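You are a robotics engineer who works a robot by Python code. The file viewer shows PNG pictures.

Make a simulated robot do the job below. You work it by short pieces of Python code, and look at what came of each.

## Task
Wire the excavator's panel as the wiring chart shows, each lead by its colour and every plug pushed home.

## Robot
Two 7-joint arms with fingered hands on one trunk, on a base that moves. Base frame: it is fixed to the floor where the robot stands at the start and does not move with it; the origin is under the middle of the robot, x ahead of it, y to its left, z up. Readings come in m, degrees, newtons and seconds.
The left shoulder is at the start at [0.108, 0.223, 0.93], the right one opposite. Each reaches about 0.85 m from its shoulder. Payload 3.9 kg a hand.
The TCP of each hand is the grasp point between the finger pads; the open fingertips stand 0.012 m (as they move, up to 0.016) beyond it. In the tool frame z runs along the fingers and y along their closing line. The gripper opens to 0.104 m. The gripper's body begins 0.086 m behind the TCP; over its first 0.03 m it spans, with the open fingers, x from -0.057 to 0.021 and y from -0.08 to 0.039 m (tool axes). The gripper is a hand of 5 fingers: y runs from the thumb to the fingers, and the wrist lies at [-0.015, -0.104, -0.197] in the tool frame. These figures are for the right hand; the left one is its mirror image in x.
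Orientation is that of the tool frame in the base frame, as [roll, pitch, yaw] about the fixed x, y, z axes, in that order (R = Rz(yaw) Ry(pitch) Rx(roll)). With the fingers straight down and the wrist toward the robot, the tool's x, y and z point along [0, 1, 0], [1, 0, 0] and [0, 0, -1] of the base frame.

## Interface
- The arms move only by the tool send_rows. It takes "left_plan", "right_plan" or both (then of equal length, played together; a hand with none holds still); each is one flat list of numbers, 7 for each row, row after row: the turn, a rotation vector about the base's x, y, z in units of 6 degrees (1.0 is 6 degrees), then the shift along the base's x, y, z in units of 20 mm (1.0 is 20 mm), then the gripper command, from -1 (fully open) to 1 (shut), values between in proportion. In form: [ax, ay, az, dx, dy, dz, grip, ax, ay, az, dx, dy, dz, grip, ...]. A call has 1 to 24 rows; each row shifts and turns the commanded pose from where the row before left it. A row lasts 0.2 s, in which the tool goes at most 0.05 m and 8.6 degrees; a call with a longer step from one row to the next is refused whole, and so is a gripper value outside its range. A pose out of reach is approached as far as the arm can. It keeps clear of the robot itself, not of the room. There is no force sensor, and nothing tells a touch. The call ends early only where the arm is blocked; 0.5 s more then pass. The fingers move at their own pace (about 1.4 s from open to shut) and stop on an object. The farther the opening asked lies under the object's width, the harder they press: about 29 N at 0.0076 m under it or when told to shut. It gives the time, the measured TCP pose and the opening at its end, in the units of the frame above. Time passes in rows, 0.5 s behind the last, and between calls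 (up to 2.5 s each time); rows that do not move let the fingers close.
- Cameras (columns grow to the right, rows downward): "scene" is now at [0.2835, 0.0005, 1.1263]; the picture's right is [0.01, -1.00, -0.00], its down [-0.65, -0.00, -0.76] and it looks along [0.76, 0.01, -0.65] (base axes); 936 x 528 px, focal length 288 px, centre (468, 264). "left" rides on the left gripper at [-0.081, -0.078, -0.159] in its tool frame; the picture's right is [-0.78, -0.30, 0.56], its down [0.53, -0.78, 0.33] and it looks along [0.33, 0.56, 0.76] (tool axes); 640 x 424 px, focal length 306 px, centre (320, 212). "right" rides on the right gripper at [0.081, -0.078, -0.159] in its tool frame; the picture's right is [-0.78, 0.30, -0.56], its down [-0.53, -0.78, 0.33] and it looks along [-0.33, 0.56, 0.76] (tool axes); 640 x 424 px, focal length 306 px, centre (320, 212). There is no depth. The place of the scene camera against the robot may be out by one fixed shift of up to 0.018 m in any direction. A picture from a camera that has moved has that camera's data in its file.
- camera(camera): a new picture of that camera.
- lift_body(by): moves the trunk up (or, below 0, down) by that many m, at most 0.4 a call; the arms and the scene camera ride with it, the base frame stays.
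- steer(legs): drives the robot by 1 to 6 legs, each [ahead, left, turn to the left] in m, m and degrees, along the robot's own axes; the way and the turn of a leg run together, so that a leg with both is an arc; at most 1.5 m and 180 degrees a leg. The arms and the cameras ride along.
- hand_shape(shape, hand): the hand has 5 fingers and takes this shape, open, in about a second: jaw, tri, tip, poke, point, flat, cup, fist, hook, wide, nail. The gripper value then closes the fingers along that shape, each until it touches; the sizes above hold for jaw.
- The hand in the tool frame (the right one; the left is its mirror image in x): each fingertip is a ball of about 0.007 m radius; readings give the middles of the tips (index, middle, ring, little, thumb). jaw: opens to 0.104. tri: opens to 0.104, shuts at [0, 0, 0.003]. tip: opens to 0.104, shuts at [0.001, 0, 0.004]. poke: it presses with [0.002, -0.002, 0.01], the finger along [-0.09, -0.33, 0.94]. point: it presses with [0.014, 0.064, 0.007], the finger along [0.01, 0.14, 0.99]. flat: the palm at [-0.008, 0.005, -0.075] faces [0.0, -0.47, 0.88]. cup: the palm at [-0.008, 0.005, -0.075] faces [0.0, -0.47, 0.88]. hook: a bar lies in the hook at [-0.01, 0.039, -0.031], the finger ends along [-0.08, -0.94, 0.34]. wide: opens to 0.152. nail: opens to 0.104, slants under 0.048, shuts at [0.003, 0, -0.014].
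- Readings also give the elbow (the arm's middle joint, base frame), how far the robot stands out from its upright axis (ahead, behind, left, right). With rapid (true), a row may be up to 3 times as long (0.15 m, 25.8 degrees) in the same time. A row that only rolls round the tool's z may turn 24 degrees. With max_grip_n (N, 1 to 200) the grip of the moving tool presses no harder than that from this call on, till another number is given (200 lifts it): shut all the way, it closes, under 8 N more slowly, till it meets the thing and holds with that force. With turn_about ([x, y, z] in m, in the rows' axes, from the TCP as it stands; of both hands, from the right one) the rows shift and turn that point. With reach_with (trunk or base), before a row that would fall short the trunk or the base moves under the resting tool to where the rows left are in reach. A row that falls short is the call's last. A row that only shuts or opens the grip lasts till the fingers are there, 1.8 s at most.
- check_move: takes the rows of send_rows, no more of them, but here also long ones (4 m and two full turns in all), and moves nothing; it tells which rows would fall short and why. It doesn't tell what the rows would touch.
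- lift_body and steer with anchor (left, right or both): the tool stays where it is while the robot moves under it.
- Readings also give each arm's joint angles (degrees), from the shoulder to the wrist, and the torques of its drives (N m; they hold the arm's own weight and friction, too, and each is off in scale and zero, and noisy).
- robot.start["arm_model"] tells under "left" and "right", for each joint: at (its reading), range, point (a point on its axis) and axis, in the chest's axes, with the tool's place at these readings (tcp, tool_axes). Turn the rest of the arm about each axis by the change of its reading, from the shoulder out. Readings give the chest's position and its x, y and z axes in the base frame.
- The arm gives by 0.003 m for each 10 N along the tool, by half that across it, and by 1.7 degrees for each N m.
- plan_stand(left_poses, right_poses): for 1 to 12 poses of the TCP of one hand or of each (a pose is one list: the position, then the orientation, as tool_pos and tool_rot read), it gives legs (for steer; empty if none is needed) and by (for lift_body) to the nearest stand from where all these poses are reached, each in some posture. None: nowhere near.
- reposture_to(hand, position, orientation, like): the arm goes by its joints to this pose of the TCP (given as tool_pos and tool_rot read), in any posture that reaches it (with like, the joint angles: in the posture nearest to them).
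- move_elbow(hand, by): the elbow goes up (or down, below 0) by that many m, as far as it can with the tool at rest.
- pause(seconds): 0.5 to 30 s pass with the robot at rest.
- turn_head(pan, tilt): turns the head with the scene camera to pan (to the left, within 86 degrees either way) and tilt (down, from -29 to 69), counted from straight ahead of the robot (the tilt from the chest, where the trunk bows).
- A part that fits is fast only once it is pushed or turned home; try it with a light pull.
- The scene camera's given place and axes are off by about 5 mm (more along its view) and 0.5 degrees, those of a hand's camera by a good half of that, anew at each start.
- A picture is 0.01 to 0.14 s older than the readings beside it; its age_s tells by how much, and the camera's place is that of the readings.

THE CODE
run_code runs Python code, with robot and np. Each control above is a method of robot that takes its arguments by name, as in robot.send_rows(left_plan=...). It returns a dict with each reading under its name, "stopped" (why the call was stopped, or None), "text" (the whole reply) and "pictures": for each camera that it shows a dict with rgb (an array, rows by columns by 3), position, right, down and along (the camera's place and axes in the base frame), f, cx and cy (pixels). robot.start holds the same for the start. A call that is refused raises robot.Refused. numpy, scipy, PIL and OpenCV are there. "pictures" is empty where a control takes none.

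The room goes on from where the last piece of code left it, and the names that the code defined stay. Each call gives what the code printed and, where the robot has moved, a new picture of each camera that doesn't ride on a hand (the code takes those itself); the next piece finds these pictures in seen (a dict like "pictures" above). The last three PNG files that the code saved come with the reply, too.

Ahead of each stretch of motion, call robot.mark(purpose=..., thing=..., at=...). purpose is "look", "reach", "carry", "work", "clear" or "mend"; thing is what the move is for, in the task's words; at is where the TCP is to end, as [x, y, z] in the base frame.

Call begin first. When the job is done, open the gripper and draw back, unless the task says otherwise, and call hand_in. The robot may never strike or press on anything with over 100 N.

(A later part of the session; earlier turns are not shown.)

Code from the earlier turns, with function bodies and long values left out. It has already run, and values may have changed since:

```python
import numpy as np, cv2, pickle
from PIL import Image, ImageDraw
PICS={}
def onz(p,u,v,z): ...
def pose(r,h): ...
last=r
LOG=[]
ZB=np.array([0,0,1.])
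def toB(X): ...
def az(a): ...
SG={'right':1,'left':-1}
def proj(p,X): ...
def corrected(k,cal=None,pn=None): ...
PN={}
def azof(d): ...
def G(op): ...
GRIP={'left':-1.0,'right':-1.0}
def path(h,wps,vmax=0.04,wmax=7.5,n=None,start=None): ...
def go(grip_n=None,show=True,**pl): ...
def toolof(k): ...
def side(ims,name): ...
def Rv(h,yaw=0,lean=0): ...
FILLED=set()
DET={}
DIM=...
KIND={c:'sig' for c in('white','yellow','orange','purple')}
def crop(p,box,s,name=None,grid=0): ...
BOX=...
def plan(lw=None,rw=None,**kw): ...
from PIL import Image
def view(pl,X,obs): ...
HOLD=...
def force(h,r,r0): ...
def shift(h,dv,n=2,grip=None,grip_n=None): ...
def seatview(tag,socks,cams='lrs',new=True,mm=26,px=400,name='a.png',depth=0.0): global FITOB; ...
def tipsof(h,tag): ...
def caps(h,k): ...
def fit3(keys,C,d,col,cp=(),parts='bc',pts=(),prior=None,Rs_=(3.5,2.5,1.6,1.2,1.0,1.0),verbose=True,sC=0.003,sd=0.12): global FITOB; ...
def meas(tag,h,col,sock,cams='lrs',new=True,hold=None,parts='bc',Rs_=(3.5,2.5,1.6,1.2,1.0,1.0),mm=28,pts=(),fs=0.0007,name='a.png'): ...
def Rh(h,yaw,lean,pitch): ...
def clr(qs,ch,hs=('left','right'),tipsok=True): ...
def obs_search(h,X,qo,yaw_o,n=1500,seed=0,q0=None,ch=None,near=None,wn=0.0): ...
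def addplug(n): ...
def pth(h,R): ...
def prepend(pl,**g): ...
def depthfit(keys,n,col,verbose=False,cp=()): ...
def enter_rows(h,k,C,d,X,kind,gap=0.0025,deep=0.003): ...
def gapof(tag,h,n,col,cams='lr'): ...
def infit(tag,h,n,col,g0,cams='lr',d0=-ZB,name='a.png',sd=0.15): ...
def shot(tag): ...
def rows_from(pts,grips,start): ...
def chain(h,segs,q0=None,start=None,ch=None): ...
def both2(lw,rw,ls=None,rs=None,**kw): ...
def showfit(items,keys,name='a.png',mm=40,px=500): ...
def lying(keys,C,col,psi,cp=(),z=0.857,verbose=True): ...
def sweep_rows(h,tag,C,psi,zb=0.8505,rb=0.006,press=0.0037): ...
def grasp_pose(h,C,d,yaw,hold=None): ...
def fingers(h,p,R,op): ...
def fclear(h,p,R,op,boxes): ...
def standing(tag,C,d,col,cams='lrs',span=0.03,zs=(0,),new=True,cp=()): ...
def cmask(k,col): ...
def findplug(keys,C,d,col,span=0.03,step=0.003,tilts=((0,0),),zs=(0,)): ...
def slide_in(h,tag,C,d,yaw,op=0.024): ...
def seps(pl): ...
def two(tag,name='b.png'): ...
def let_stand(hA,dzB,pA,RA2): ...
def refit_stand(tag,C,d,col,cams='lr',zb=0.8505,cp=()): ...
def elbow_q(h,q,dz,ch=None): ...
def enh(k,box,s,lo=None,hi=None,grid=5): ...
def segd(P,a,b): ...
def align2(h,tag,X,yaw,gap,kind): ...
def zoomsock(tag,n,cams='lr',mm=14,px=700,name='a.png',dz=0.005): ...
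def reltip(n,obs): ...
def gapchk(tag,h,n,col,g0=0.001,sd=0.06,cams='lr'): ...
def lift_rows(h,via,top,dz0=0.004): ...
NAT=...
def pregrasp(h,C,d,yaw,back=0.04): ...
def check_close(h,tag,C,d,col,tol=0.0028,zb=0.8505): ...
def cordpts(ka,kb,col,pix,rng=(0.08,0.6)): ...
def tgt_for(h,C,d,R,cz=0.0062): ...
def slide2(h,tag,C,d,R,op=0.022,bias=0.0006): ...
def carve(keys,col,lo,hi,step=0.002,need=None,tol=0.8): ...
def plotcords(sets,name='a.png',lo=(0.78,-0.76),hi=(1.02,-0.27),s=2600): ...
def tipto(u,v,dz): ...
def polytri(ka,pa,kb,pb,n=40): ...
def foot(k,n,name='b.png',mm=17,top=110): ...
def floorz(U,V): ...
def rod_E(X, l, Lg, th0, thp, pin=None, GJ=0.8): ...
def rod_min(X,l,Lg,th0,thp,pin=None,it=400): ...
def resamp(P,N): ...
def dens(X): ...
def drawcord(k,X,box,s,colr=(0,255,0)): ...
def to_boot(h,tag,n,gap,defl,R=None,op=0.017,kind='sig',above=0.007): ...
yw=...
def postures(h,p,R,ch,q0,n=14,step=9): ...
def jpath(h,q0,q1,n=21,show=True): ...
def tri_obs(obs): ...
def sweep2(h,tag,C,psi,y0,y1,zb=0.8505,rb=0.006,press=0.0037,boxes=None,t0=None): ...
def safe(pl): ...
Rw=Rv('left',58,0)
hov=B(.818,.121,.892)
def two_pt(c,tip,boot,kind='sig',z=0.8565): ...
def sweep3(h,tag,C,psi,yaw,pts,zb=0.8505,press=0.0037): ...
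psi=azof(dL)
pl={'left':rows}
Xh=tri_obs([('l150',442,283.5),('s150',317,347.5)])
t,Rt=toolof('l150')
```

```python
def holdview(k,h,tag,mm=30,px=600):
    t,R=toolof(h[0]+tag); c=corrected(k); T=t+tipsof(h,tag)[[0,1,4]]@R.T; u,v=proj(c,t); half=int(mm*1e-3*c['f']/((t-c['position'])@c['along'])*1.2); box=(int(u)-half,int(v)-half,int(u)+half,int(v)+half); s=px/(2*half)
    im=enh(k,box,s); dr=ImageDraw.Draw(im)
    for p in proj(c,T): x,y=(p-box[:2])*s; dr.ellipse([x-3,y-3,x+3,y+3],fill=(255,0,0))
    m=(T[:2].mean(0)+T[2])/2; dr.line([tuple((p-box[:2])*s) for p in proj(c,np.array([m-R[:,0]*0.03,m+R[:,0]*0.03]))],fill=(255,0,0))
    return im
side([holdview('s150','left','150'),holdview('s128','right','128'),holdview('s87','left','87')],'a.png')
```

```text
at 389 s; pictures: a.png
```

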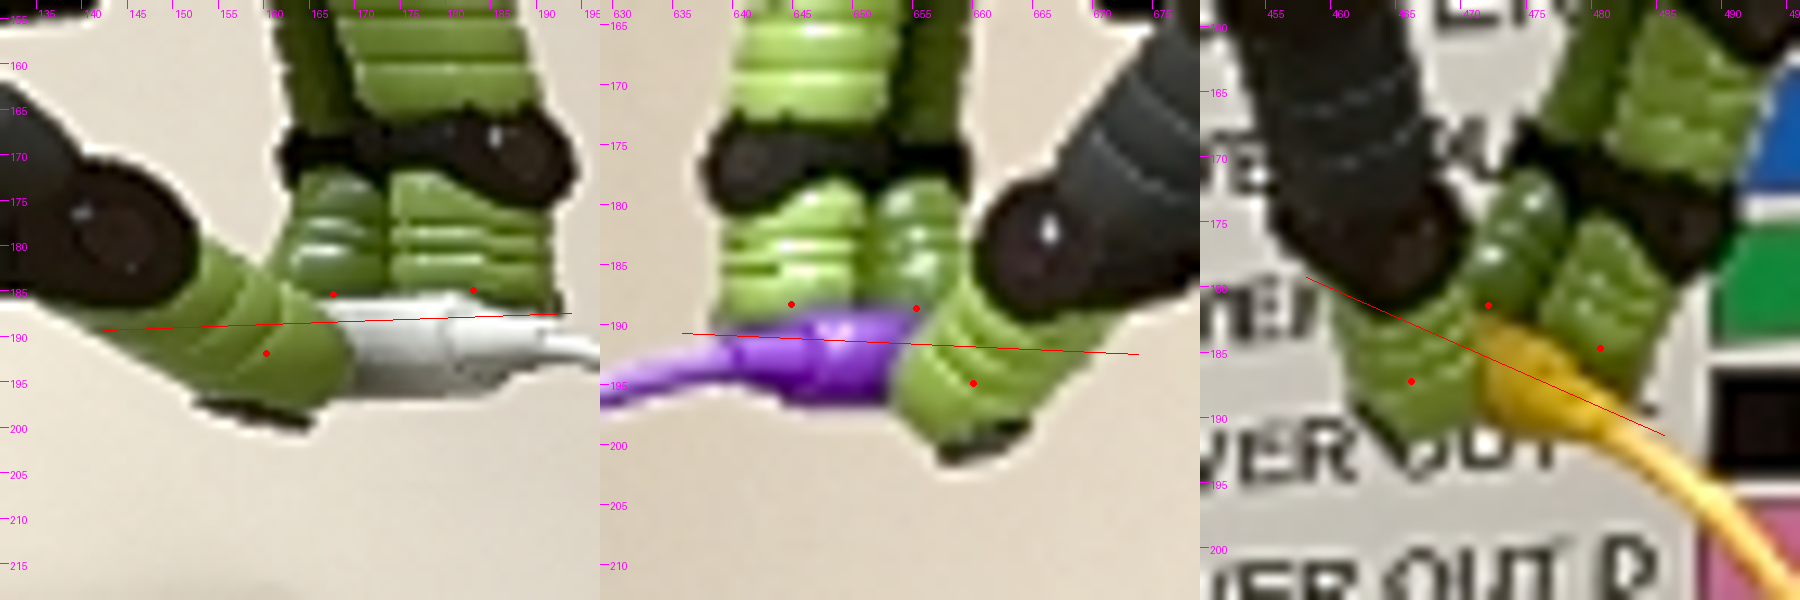

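```python
import inspect
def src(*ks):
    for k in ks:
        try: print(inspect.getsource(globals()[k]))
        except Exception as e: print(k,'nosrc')
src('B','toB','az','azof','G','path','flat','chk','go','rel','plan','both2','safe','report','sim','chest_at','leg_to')
```

```text
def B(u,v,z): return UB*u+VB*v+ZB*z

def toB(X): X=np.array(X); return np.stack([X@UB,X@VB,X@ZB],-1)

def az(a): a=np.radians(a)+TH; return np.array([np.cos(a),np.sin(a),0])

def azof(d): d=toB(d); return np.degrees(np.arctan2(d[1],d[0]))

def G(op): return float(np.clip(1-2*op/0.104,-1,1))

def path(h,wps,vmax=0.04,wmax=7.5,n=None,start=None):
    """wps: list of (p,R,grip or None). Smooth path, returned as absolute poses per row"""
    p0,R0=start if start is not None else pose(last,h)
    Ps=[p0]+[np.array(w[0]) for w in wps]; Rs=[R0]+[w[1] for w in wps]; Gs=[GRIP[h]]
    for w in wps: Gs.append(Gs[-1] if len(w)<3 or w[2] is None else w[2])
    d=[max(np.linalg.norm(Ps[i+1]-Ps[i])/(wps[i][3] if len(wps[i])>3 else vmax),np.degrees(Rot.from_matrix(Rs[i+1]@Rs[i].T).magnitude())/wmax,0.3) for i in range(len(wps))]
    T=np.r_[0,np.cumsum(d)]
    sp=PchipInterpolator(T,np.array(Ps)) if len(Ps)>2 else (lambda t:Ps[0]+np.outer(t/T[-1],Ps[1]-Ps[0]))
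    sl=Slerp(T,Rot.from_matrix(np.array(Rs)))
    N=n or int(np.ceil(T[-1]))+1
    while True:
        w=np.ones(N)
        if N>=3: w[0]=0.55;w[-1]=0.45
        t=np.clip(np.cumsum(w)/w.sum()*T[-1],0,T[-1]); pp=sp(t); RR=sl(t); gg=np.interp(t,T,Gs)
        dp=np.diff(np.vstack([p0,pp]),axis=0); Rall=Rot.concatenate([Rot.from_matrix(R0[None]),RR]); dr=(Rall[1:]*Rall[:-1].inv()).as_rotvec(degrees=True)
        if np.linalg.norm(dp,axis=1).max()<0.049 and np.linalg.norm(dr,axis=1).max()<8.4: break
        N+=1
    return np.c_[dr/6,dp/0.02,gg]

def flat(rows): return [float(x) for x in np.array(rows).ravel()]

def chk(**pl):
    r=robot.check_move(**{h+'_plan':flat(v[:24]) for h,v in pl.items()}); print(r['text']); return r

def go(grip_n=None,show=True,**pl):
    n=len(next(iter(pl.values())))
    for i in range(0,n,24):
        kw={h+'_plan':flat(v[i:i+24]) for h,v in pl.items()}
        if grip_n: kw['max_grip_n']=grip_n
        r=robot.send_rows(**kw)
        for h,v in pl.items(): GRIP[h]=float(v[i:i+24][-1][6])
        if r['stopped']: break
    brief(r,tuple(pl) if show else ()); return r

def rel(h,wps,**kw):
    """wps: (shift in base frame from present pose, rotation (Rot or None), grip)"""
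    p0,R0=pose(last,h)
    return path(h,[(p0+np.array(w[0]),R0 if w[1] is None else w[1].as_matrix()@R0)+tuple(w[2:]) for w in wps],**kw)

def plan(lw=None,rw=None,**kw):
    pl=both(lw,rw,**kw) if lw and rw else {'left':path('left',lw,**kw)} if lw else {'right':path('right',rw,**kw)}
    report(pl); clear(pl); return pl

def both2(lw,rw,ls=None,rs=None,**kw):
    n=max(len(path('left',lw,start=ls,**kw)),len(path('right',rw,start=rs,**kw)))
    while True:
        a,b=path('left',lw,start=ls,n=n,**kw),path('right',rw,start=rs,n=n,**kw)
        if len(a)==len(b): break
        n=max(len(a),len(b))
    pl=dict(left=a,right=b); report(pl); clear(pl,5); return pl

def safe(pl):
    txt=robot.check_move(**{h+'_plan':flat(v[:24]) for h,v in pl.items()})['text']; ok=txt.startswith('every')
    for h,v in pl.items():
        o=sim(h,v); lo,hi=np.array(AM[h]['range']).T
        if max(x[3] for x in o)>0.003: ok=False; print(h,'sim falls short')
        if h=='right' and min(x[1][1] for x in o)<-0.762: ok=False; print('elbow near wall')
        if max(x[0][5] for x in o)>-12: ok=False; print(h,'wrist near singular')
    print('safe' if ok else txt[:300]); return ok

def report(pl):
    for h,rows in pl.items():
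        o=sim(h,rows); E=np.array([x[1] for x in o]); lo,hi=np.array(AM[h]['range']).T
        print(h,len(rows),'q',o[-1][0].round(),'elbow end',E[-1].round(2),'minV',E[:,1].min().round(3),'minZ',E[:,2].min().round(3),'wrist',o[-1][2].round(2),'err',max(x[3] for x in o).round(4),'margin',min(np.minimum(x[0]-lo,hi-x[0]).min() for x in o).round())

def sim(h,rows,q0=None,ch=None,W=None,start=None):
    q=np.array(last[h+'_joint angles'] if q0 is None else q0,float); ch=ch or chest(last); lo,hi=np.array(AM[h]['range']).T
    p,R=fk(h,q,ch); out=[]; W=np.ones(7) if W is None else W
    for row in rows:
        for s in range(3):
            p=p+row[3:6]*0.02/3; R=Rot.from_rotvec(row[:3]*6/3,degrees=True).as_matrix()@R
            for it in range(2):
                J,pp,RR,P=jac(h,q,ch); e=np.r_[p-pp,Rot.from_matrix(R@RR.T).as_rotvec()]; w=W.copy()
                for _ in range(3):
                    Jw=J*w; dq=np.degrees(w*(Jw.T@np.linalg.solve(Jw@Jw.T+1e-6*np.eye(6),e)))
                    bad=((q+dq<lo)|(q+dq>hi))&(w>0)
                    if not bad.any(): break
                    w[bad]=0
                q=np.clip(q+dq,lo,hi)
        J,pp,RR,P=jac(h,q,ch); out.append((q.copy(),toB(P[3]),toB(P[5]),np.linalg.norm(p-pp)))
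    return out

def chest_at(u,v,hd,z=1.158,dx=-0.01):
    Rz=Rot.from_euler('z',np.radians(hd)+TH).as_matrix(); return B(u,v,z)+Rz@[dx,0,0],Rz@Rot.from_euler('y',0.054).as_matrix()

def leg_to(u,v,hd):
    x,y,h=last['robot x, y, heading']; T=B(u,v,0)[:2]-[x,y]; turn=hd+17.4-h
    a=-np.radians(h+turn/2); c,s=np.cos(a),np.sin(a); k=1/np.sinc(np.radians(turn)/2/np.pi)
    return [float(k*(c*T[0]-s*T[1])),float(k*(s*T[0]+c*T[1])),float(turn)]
at 389 s; pictures: none, as the robot has not moved
```

```python
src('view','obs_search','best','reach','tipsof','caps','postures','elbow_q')
print(NAT,HOLD,FILLED,KIND,DIM,SG,GRIP); print({k:(v[0].round(3).tolist(),v[1].round(3).tolist()) for k,v in BOX.items()})
shot('153')
Image.fromarray(PICS['s153']['rgb']).resize((1872,1056),Image.LANCZOS).save('a.png')
crop(PICS['l153'],(0,0,640,424),2.5,'b.png',20)
```

```text
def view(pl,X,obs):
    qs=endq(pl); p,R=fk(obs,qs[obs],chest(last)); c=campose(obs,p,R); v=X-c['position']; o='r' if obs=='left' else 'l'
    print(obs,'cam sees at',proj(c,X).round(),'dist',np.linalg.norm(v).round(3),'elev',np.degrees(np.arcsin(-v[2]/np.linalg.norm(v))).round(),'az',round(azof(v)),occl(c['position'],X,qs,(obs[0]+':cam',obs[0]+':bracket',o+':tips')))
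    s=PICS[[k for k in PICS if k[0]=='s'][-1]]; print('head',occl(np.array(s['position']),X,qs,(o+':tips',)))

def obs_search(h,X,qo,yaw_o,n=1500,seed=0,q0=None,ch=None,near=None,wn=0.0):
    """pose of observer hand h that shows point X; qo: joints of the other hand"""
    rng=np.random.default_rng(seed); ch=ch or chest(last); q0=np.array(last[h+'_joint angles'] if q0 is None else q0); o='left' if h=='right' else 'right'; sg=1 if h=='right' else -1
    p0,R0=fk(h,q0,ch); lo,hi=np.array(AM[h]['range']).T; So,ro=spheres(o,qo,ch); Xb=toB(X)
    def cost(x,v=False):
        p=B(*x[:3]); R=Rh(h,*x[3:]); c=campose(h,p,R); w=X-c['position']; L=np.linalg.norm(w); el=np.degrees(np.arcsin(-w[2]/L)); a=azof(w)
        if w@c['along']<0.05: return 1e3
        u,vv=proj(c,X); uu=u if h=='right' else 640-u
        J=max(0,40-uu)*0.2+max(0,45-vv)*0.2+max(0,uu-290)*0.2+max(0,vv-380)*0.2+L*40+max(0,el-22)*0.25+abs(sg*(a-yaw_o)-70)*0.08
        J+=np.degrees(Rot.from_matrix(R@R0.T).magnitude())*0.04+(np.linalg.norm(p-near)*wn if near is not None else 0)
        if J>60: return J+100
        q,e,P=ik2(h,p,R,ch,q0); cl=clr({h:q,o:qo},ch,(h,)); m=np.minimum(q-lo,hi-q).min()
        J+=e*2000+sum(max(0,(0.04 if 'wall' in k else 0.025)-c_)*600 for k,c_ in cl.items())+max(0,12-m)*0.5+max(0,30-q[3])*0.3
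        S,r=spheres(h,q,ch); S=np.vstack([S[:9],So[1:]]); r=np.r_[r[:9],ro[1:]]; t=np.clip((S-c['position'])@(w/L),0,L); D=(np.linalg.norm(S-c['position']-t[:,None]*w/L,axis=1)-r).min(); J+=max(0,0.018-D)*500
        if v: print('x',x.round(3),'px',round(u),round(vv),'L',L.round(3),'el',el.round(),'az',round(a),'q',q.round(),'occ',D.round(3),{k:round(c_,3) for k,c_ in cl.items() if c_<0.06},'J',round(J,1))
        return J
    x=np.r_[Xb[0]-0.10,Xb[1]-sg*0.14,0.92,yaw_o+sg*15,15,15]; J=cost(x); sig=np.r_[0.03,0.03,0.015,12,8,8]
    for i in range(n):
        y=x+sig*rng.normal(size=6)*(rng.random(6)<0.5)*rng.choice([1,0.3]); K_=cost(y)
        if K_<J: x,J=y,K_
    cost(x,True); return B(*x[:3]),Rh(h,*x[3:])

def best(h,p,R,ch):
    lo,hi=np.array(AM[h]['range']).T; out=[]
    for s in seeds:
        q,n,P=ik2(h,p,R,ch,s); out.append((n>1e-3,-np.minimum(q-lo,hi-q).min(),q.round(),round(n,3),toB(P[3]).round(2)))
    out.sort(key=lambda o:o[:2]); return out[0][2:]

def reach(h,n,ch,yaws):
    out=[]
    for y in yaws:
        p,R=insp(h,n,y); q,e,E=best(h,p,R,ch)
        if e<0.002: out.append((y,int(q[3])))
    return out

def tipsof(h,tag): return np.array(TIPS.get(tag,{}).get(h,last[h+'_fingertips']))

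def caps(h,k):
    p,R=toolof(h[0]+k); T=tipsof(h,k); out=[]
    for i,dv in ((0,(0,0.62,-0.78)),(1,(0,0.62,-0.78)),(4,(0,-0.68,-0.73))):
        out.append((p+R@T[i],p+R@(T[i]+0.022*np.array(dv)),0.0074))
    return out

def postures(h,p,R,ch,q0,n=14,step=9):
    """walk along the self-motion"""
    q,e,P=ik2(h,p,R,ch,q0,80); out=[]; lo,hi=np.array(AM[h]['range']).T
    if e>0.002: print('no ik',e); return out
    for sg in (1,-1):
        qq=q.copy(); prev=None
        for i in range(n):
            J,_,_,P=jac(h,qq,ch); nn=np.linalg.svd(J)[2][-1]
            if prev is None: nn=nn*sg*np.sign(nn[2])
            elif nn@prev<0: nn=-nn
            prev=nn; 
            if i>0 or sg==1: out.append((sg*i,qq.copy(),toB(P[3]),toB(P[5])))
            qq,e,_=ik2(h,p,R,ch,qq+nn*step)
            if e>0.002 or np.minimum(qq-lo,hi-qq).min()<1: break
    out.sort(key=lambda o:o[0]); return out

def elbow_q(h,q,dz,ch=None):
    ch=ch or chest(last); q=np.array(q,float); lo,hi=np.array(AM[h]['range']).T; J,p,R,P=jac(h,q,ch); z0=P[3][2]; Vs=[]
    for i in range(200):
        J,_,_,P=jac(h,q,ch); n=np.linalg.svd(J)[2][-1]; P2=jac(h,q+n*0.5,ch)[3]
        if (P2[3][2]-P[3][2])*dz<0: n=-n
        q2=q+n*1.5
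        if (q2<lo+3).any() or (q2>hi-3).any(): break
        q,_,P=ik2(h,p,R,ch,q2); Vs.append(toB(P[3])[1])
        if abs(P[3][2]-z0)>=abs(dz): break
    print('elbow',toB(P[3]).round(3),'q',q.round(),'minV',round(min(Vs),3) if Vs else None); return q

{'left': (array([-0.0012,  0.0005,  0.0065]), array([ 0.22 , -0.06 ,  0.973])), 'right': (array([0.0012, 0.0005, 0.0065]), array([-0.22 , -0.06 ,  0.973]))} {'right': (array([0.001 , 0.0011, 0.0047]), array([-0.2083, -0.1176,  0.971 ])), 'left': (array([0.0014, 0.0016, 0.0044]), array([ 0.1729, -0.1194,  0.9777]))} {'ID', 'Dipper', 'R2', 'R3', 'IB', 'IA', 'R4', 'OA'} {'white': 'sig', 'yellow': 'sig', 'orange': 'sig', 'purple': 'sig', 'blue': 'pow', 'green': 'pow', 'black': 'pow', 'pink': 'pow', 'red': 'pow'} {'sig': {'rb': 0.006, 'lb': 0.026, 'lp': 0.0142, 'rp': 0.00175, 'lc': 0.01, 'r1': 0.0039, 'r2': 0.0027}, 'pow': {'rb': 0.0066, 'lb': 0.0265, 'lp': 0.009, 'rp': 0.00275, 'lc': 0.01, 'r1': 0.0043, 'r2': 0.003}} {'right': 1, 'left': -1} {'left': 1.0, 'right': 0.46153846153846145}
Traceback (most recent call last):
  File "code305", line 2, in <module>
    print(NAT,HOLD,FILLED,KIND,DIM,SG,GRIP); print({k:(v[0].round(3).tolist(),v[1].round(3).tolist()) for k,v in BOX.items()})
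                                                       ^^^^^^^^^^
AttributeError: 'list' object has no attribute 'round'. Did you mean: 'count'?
at 389 s; pictures: none, as the robot has not moved
```

```python
print({k:(np.round(v[0],3).tolist(),np.round(v[1],3).tolist()) for k,v in BOX.items()})
shot('153')
Image.fromarray(PICS['s153']['rgb']).resize((1872,1056),Image.LANCZOS).save('a.png')
crop(PICS['l153'],(0,0,640,424),2.5,'b.png',20)
crop(PICS['s153'],(230,310,430,500),7,'c.png',10)
```

```text
{'gear': ([0.712, -0.243, 0.85], [0.93, -0.125, 0.987]), 'gearmotor': ([0.87, -0.205, 0.85], [0.905, -0.17, 1.012]), 'wallR': ([-2, -2, 0], [2.0, -0.842, 3.0]), 'wallB': ([1.135, -2.0, 0.0], [2, 2, 3]), 'bench': ([0.535, -2.0, 0.81], [2.0, 2.0, 0.852]), 'panel': ([0.795, -0.755, 0.85], [0.99, -0.29, 0.886]), 'pDipper': ([0.935, -0.56, 0.88], [0.949, -0.546, 0.928]), 'pOA': ([0.828, -0.501, 0.88], [0.842, -0.487, 0.928]), 'pR3': ([0.943, -0.385, 0.88], [0.957, -0.371, 0.928]), 'pID': ([0.829, -0.455, 0.88], [0.843, -0.441, 0.928]), 'pR2': ([0.944, -0.353, 0.88], [0.958, -0.339, 0.928]), 'pIA': ([0.831, -0.359, 0.88], [0.845, -0.345, 0.928]), 'pR4': ([0.943, -0.417, 0.88], [0.957, -0.403, 0.928]), 'pIB': ([0.83, -0.391, 0.88], [0.844, -0.377, 0.928])}
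at 389 s; pictures: a.png, b.png, c.png
```

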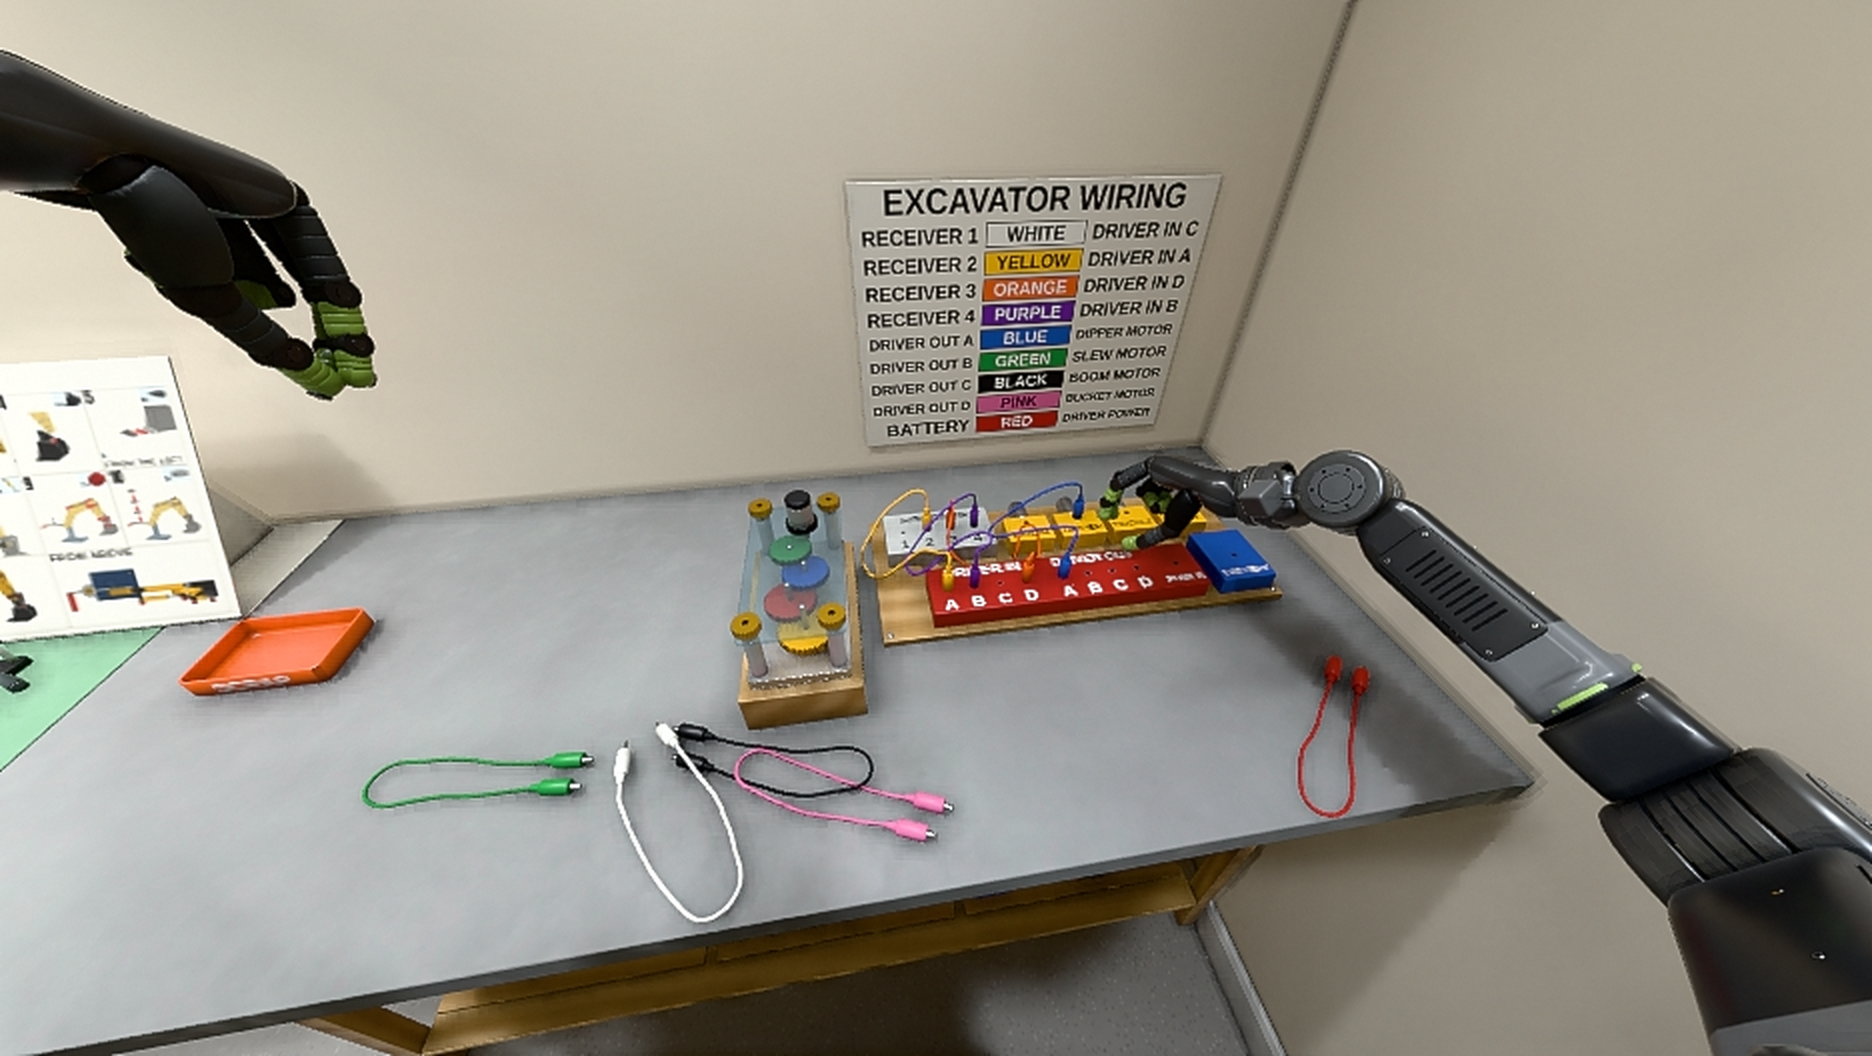

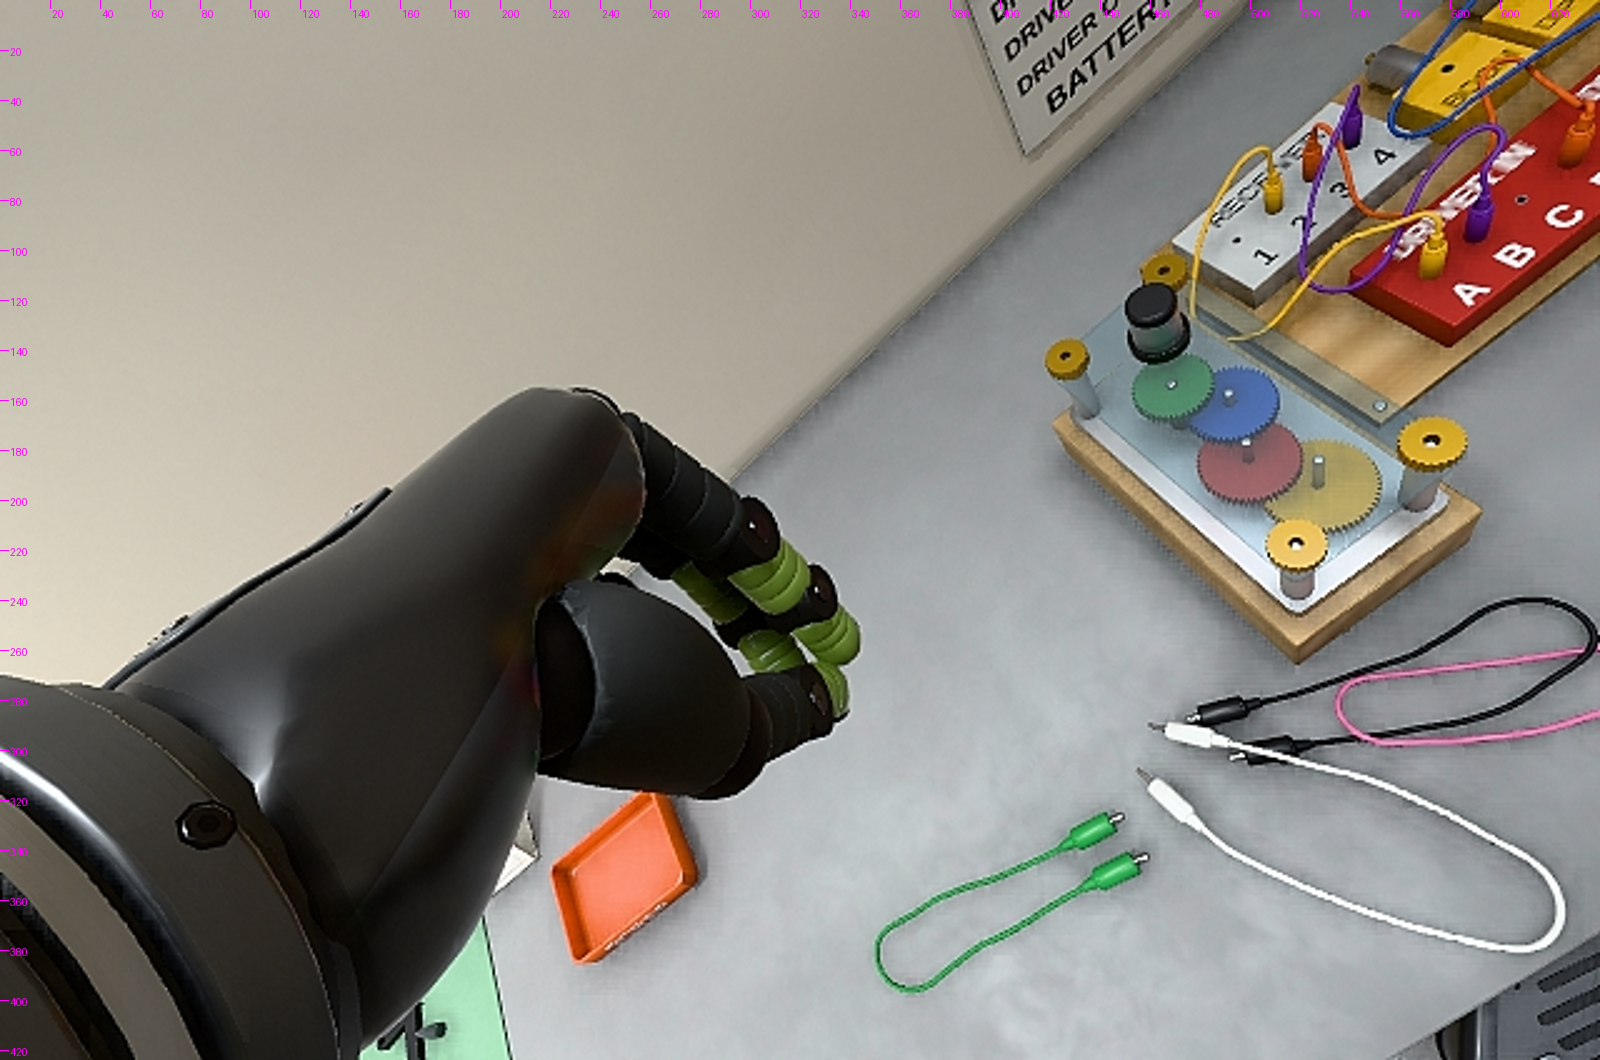

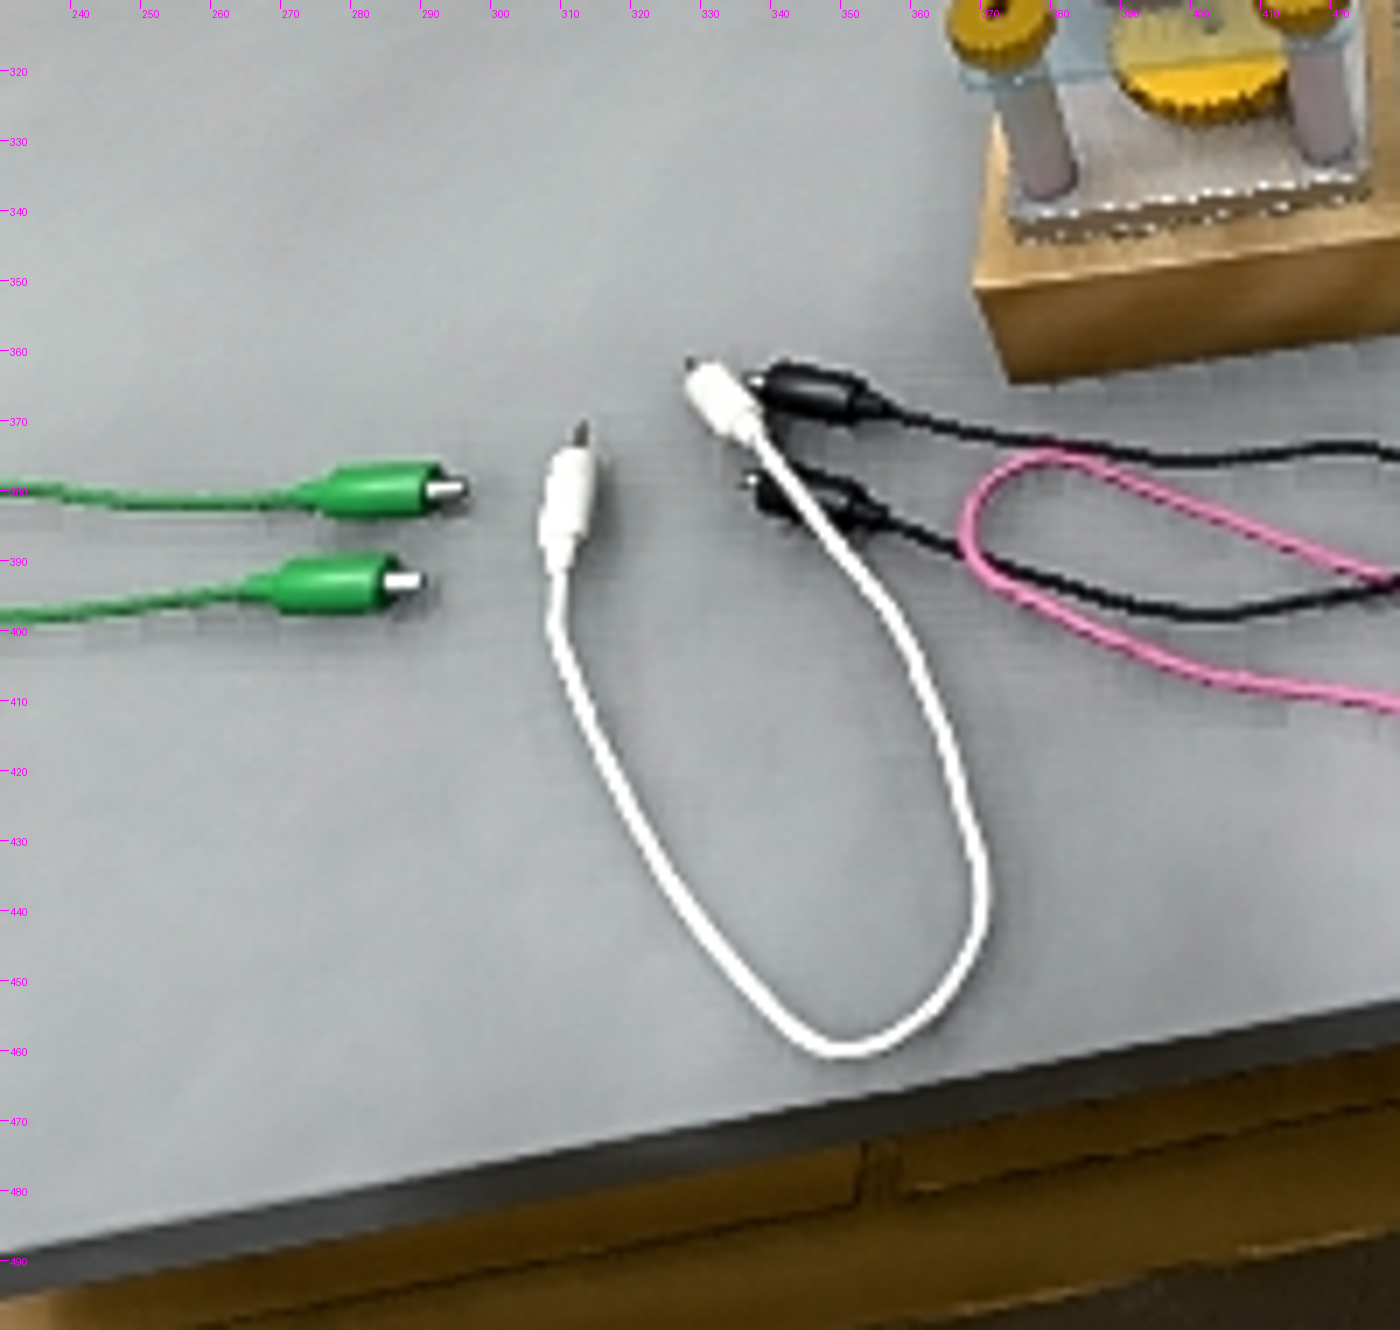

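```python
side([enh('l153',(420,270,530,360),9)],'a.png')
cs,cl=corrected('s153'),corrected('l153')
print(DET.get('l153',{}).keys(),PN.get('l153'),PN.get('s153'))
Cw,dw=two_pt(cs,(313.2,370.3),(309.3,391.5)); print(toB(Cw),azof(dw))
Cw2,dw2=two_pt(cl,(455.5,307.5),(480.5,331.5)); print(toB(Cw2),azof(dw2))
Cw,dw=lying(['s153','l153'],(Cw+Cw2)/2,'white',azof(dw+dw2)); print(toB(Cw),azof(dw))
showfit([(Cw,dw,'sig')],['s153','l153'],'b.png',mm=50,px=700)
for n,p in dict(g1tip=(297,379.5),g2tip=(291,392.8),g1=(285,379.5),g2=(277,393),wtw=(333,367),k1=(346,366),k2=(345,382),k2tip=(335.5,379),loop=(351,460),lr=(370,437),ll=(309.5,400)).items(): print(n,toB(onz(cs,*p,0.857)).round(4))
```

```text
dict_keys(['R1', 'IC', 'Boom', 'kFL', 'kFR', 'kBL', 'kBR']) [-0.0002  0.0004  0.0001 -0.0007 -0.0009  0.0005] [-0.0005 -0.0001 -0.0001 -0.0003 -0.0004  0.0002]
length 0.0437 0.0502
[ 0.6942 -0.0104  0.8565] 3.58744123294221
length 0.047 0.0502
[ 0.693  -0.0115  0.8565] 6.053830217839385
fit n [26, 30] rms 0.68 C [ 0.694  -0.0107  0.8574] d [ 0.995  0.086 -0.04 ] sd mm [0.43 0.24 0.41] deg [1.  1.2]
[ 0.694  -0.0107  0.8574] 4.941345657828912
g1tip [0.703  0.0167 0.857 ]
g2tip [0.6775 0.0204 0.857 ]
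g1 [0.707 0.039 0.857]
g2 [0.6816 0.0454 0.857 ]
wtw [ 0.7184 -0.0458  0.857 ]
k1 [ 0.7162 -0.0707  0.857 ]
k2 [ 0.6818 -0.0736  0.857 ]
k2tip [ 0.6912 -0.055   0.857 ]
loop [ 0.5478 -0.1013  0.857 ]
lr [ 0.576  -0.1276  0.857 ]
ll [ 0.6575 -0.016   0.857 ]
at 389 s; pictures: a.png, b.png
```

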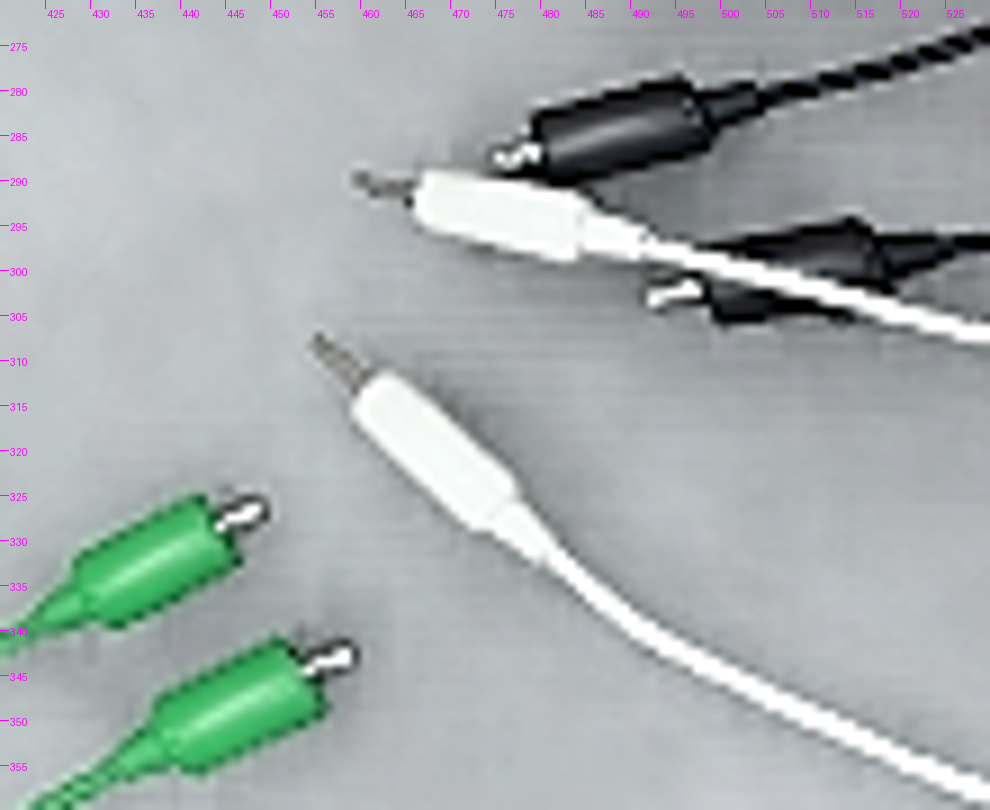

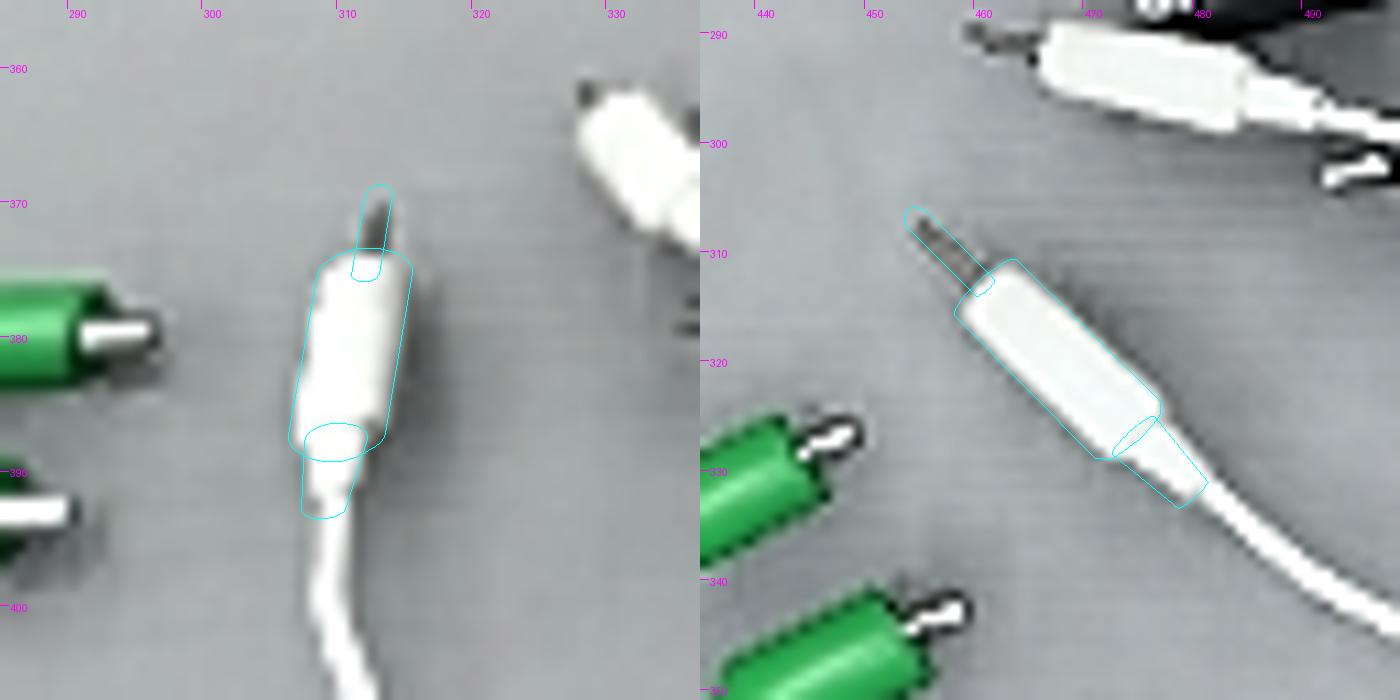

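```python
print(last['right_fingertips'],last['left_fingertips'])
last=robot.camera(camera='left'); print([k for k in last.keys()])
print(last['left_fingertips'],last['left_opening'])
psi=azof(dw); yw=psi-90
Rw=Rv('left',yw,0); hov=np.array(Cw); hov[2]=0.888
pl=plan(lw=[(hov+ZB*0.05,Rw,G(0.022)),(hov,Rw,G(0.022),0.02)],vmax=0.04); safe(pl)
print(pl['left'][:,6].round(2))
```

```text
[[0.0087, 0.0209, 0.0042], [-0.0084, 0.0211, 0.0027], [-0.0249, -0.0066, -0.0554], [-0.0368, -0.0081, -0.062], [0.0, -0.0218, 0.0034]] [[-0.0076, 0.0132, 0.0042], [0.0093, 0.0119, 0.0036], [0.0249, -0.0038, -0.0656], [0.037, -0.0063, -0.0708], [-0.0022, -0.009, 0.002]]
['stopped', 'text', 'taken', 'pictures']
Traceback (most recent call last):
  File "code308", line 3, in <module>
    print(last['left_fingertips'],last['left_opening'])
          ~~~~^^^^^^^^^^^^^^^^^^^
KeyError: 'left_fingertips'
at 389 s; pictures: none, as the robot has not moved
```

```python
c=[(k,v.get('time',v.get('t')),v.get('left_tool_pos')) for k,v in list(globals().items()) if isinstance(v,dict) and 'left_fingertips' in v]
last=LOG[-1]; print(last['t'],last['left_tool_pos'],last['left_opening'])
psi=azof(dw); yw=psi-90
Rw=Rv('left',yw,0); hov=np.array(Cw); hov[2]=0.888
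pl=plan(lw=[(hov+ZB*0.05,Rw,G(0.022)),(hov,Rw,G(0.022),0.02)],vmax=0.04); safe(pl)
print(pl['left'][:,6].round(2))
```

```text
385.1 [0.6749, 0.2334, 1.2387] 0.0118
left 14 q [ 82.  70. -90. 105. 114. -57. -56.] elbow end [0.45 0.27 1.13] minV 0.261 minZ 1.134 wrist [0.7  0.1  1.09] err 0.0 margin 23.0
[(0.06, 'l:gear', 9, 'fing'), (0.082, 'l:bench', 13, 'mcp'), (0.182, 'l:gearmotor', 13, 'mcp2'), (0.256, 'l:panel', 13, 'mcp')]
safe
[0.98 0.94 0.9  0.85 0.81 0.77 0.73 0.69 0.65 0.61 0.58 0.58 0.58 0.58]
at 389 s; pictures: scene
```

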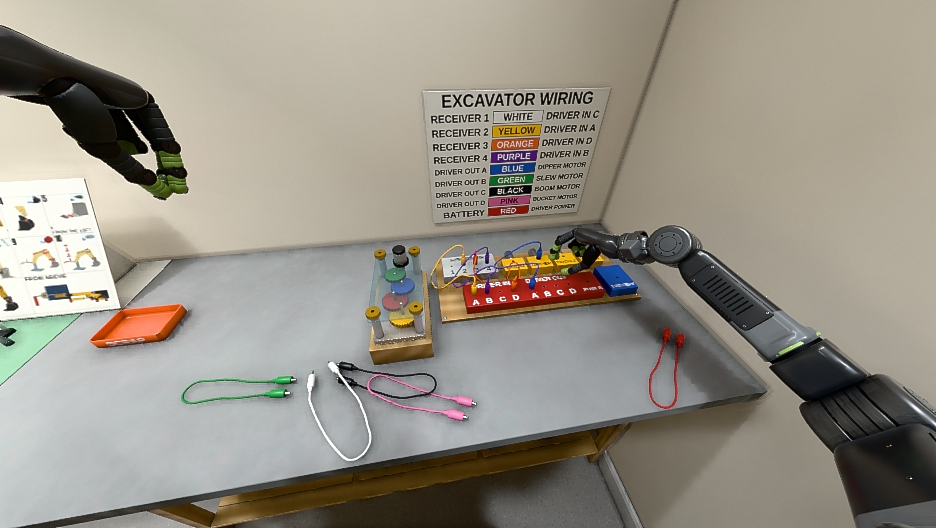

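```python
robot.mark(purpose='mend',thing='white lead: pick it up again',at=[float(x) for x in hov])
r=go(**pl); shot('154')
Cw,dw=lying(['l154','s154'],Cw,'white',azof(dw),cp=caps('left','154')); print(toB(Cw),azof(dw))
showfit([(Cw,dw,'sig')],['l154','s154'],'a.png',mm=60,px=750)
print(r['left_fingertips'])
```

```text
t 392.5 stopped None base [0.322, -0.1488, 12.6] chest [0.3086, -0.15, 1.157]
  left [0.6641, 0.1975, 0.8895] [-180.0, -0.3, 22.3] open 0.0208 q [81.5, 70.7, -88.3, 105.8, 113.7, -57.6, -55.6] elbow [0.3544, 0.3971, 1.13]
fit n [27, 12] rms 0.84 C [ 0.6937 -0.0115  0.8579] d [ 0.981  0.17  -0.096] sd mm [0.25 0.17 0.39] deg [0.5 1.4]
[ 0.6937 -0.0115  0.8579] 9.807215018805262
[[-0.0089, 0.0175, 0.0045], [0.0093, 0.0183, 0.0046], [0.0251, -0.0067, -0.0563], [0.0372, -0.0094, -0.0625], [0.0012, -0.0186, 0.0032]]
at 392 s; pictures: scene, a.png
```

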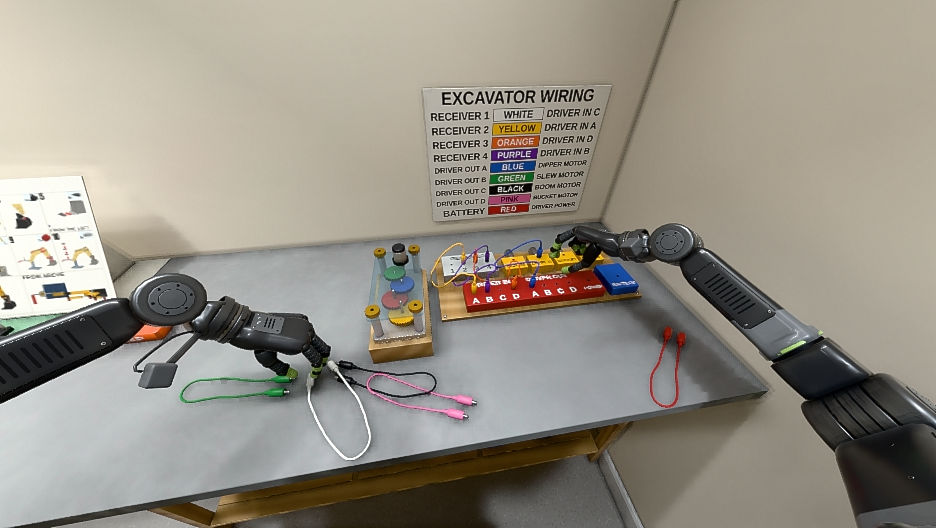

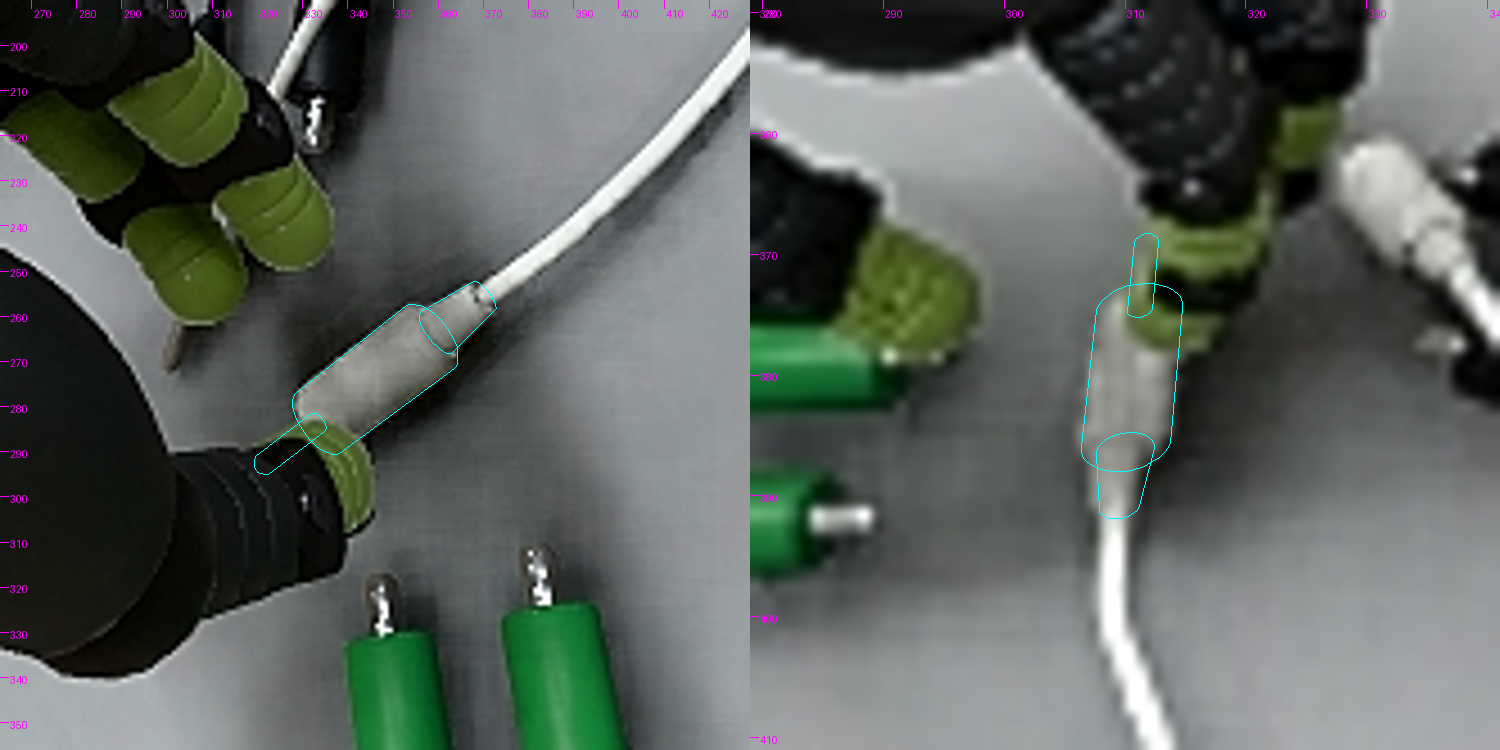

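```python
t,R=toolof('l154'); print(toB(t),toB(pose(last,'left')[0]))
psi=7.0; Rw=Rv('left',psi-90,0); n=az(psi-90)
p=np.array(Cw)+n*0.0010-az(psi)*0.0005; p[2]=0.8505+0.0107-0.0037
rows=path('left',[(p+ZB*0.011,Rw,None,0.012),(p,Rw,None,0.005)],start=(t,R),wmax=5); print(rows.round(2))
robot.mark(purpose='reach',thing='white lead plug',at=[float(x) for x in p])
r0=last; r=go(left=rows); print(force('left',r,r0),r['left_fingertips'])
shot('155')
C1,d1=lying(['l155'],Cw,'white',psi,cp=caps('left','155')); t,R=toolof('l155'); print('in tool',R.T@(C1-t),R.T@d1)
showfit([(C1,d1,'sig')],['l155','s155'],'a.png',mm=40,px=750)
```

```text
[ 0.6936 -0.0099  0.8898] [ 0.6928 -0.0101  0.8895]
[[-0.    0.01  0.1   0.01 -0.06 -0.4   0.58]
 [-0.01  0.02  0.19  0.01 -0.07 -0.57  0.58]
 [-0.    0.01  0.05  0.   -0.   -0.35  0.58]
 [ 0.    0.    0.    0.    0.   -0.24  0.58]
 [ 0.    0.    0.    0.    0.   -0.05  0.58]]
t 393.8 stopped None base [0.322, -0.1488, 12.6] chest [0.3066, -0.1502, 1.1608]
  left [0.6655, 0.1942, 0.862] [-179.7, 0.1, 24.4] open 0.0219 q [79.5, 69.5, -91.4, 104.8, 111.9, -52.9, -55.0] elbow [0.3612, 0.398, 1.1284]
(array([-0.6, -0.1,  6.9]), array([-2.23, -0.1 , -2.49, -0.76, -0.48, -0.32, -0.08])) [[-0.0089, 0.0175, 0.0045], [0.0093, 0.0183, 0.0046], [0.0251, -0.0067, -0.0563], [0.0372, -0.0094, -0.0625], [-0.0002, -0.0188, 0.003]]
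fit n [41] rms 0.5 C [ 0.6945 -0.014   0.8569] d [ 0.97   0.242 -0.019] sd mm [0.37 0.16 0.48] deg [0.3 1.1]
in tool [0.0008 0.0001 0.0057] [ 0.9921 -0.124   0.018 ]
at 394 s; pictures: scene, a.png
```

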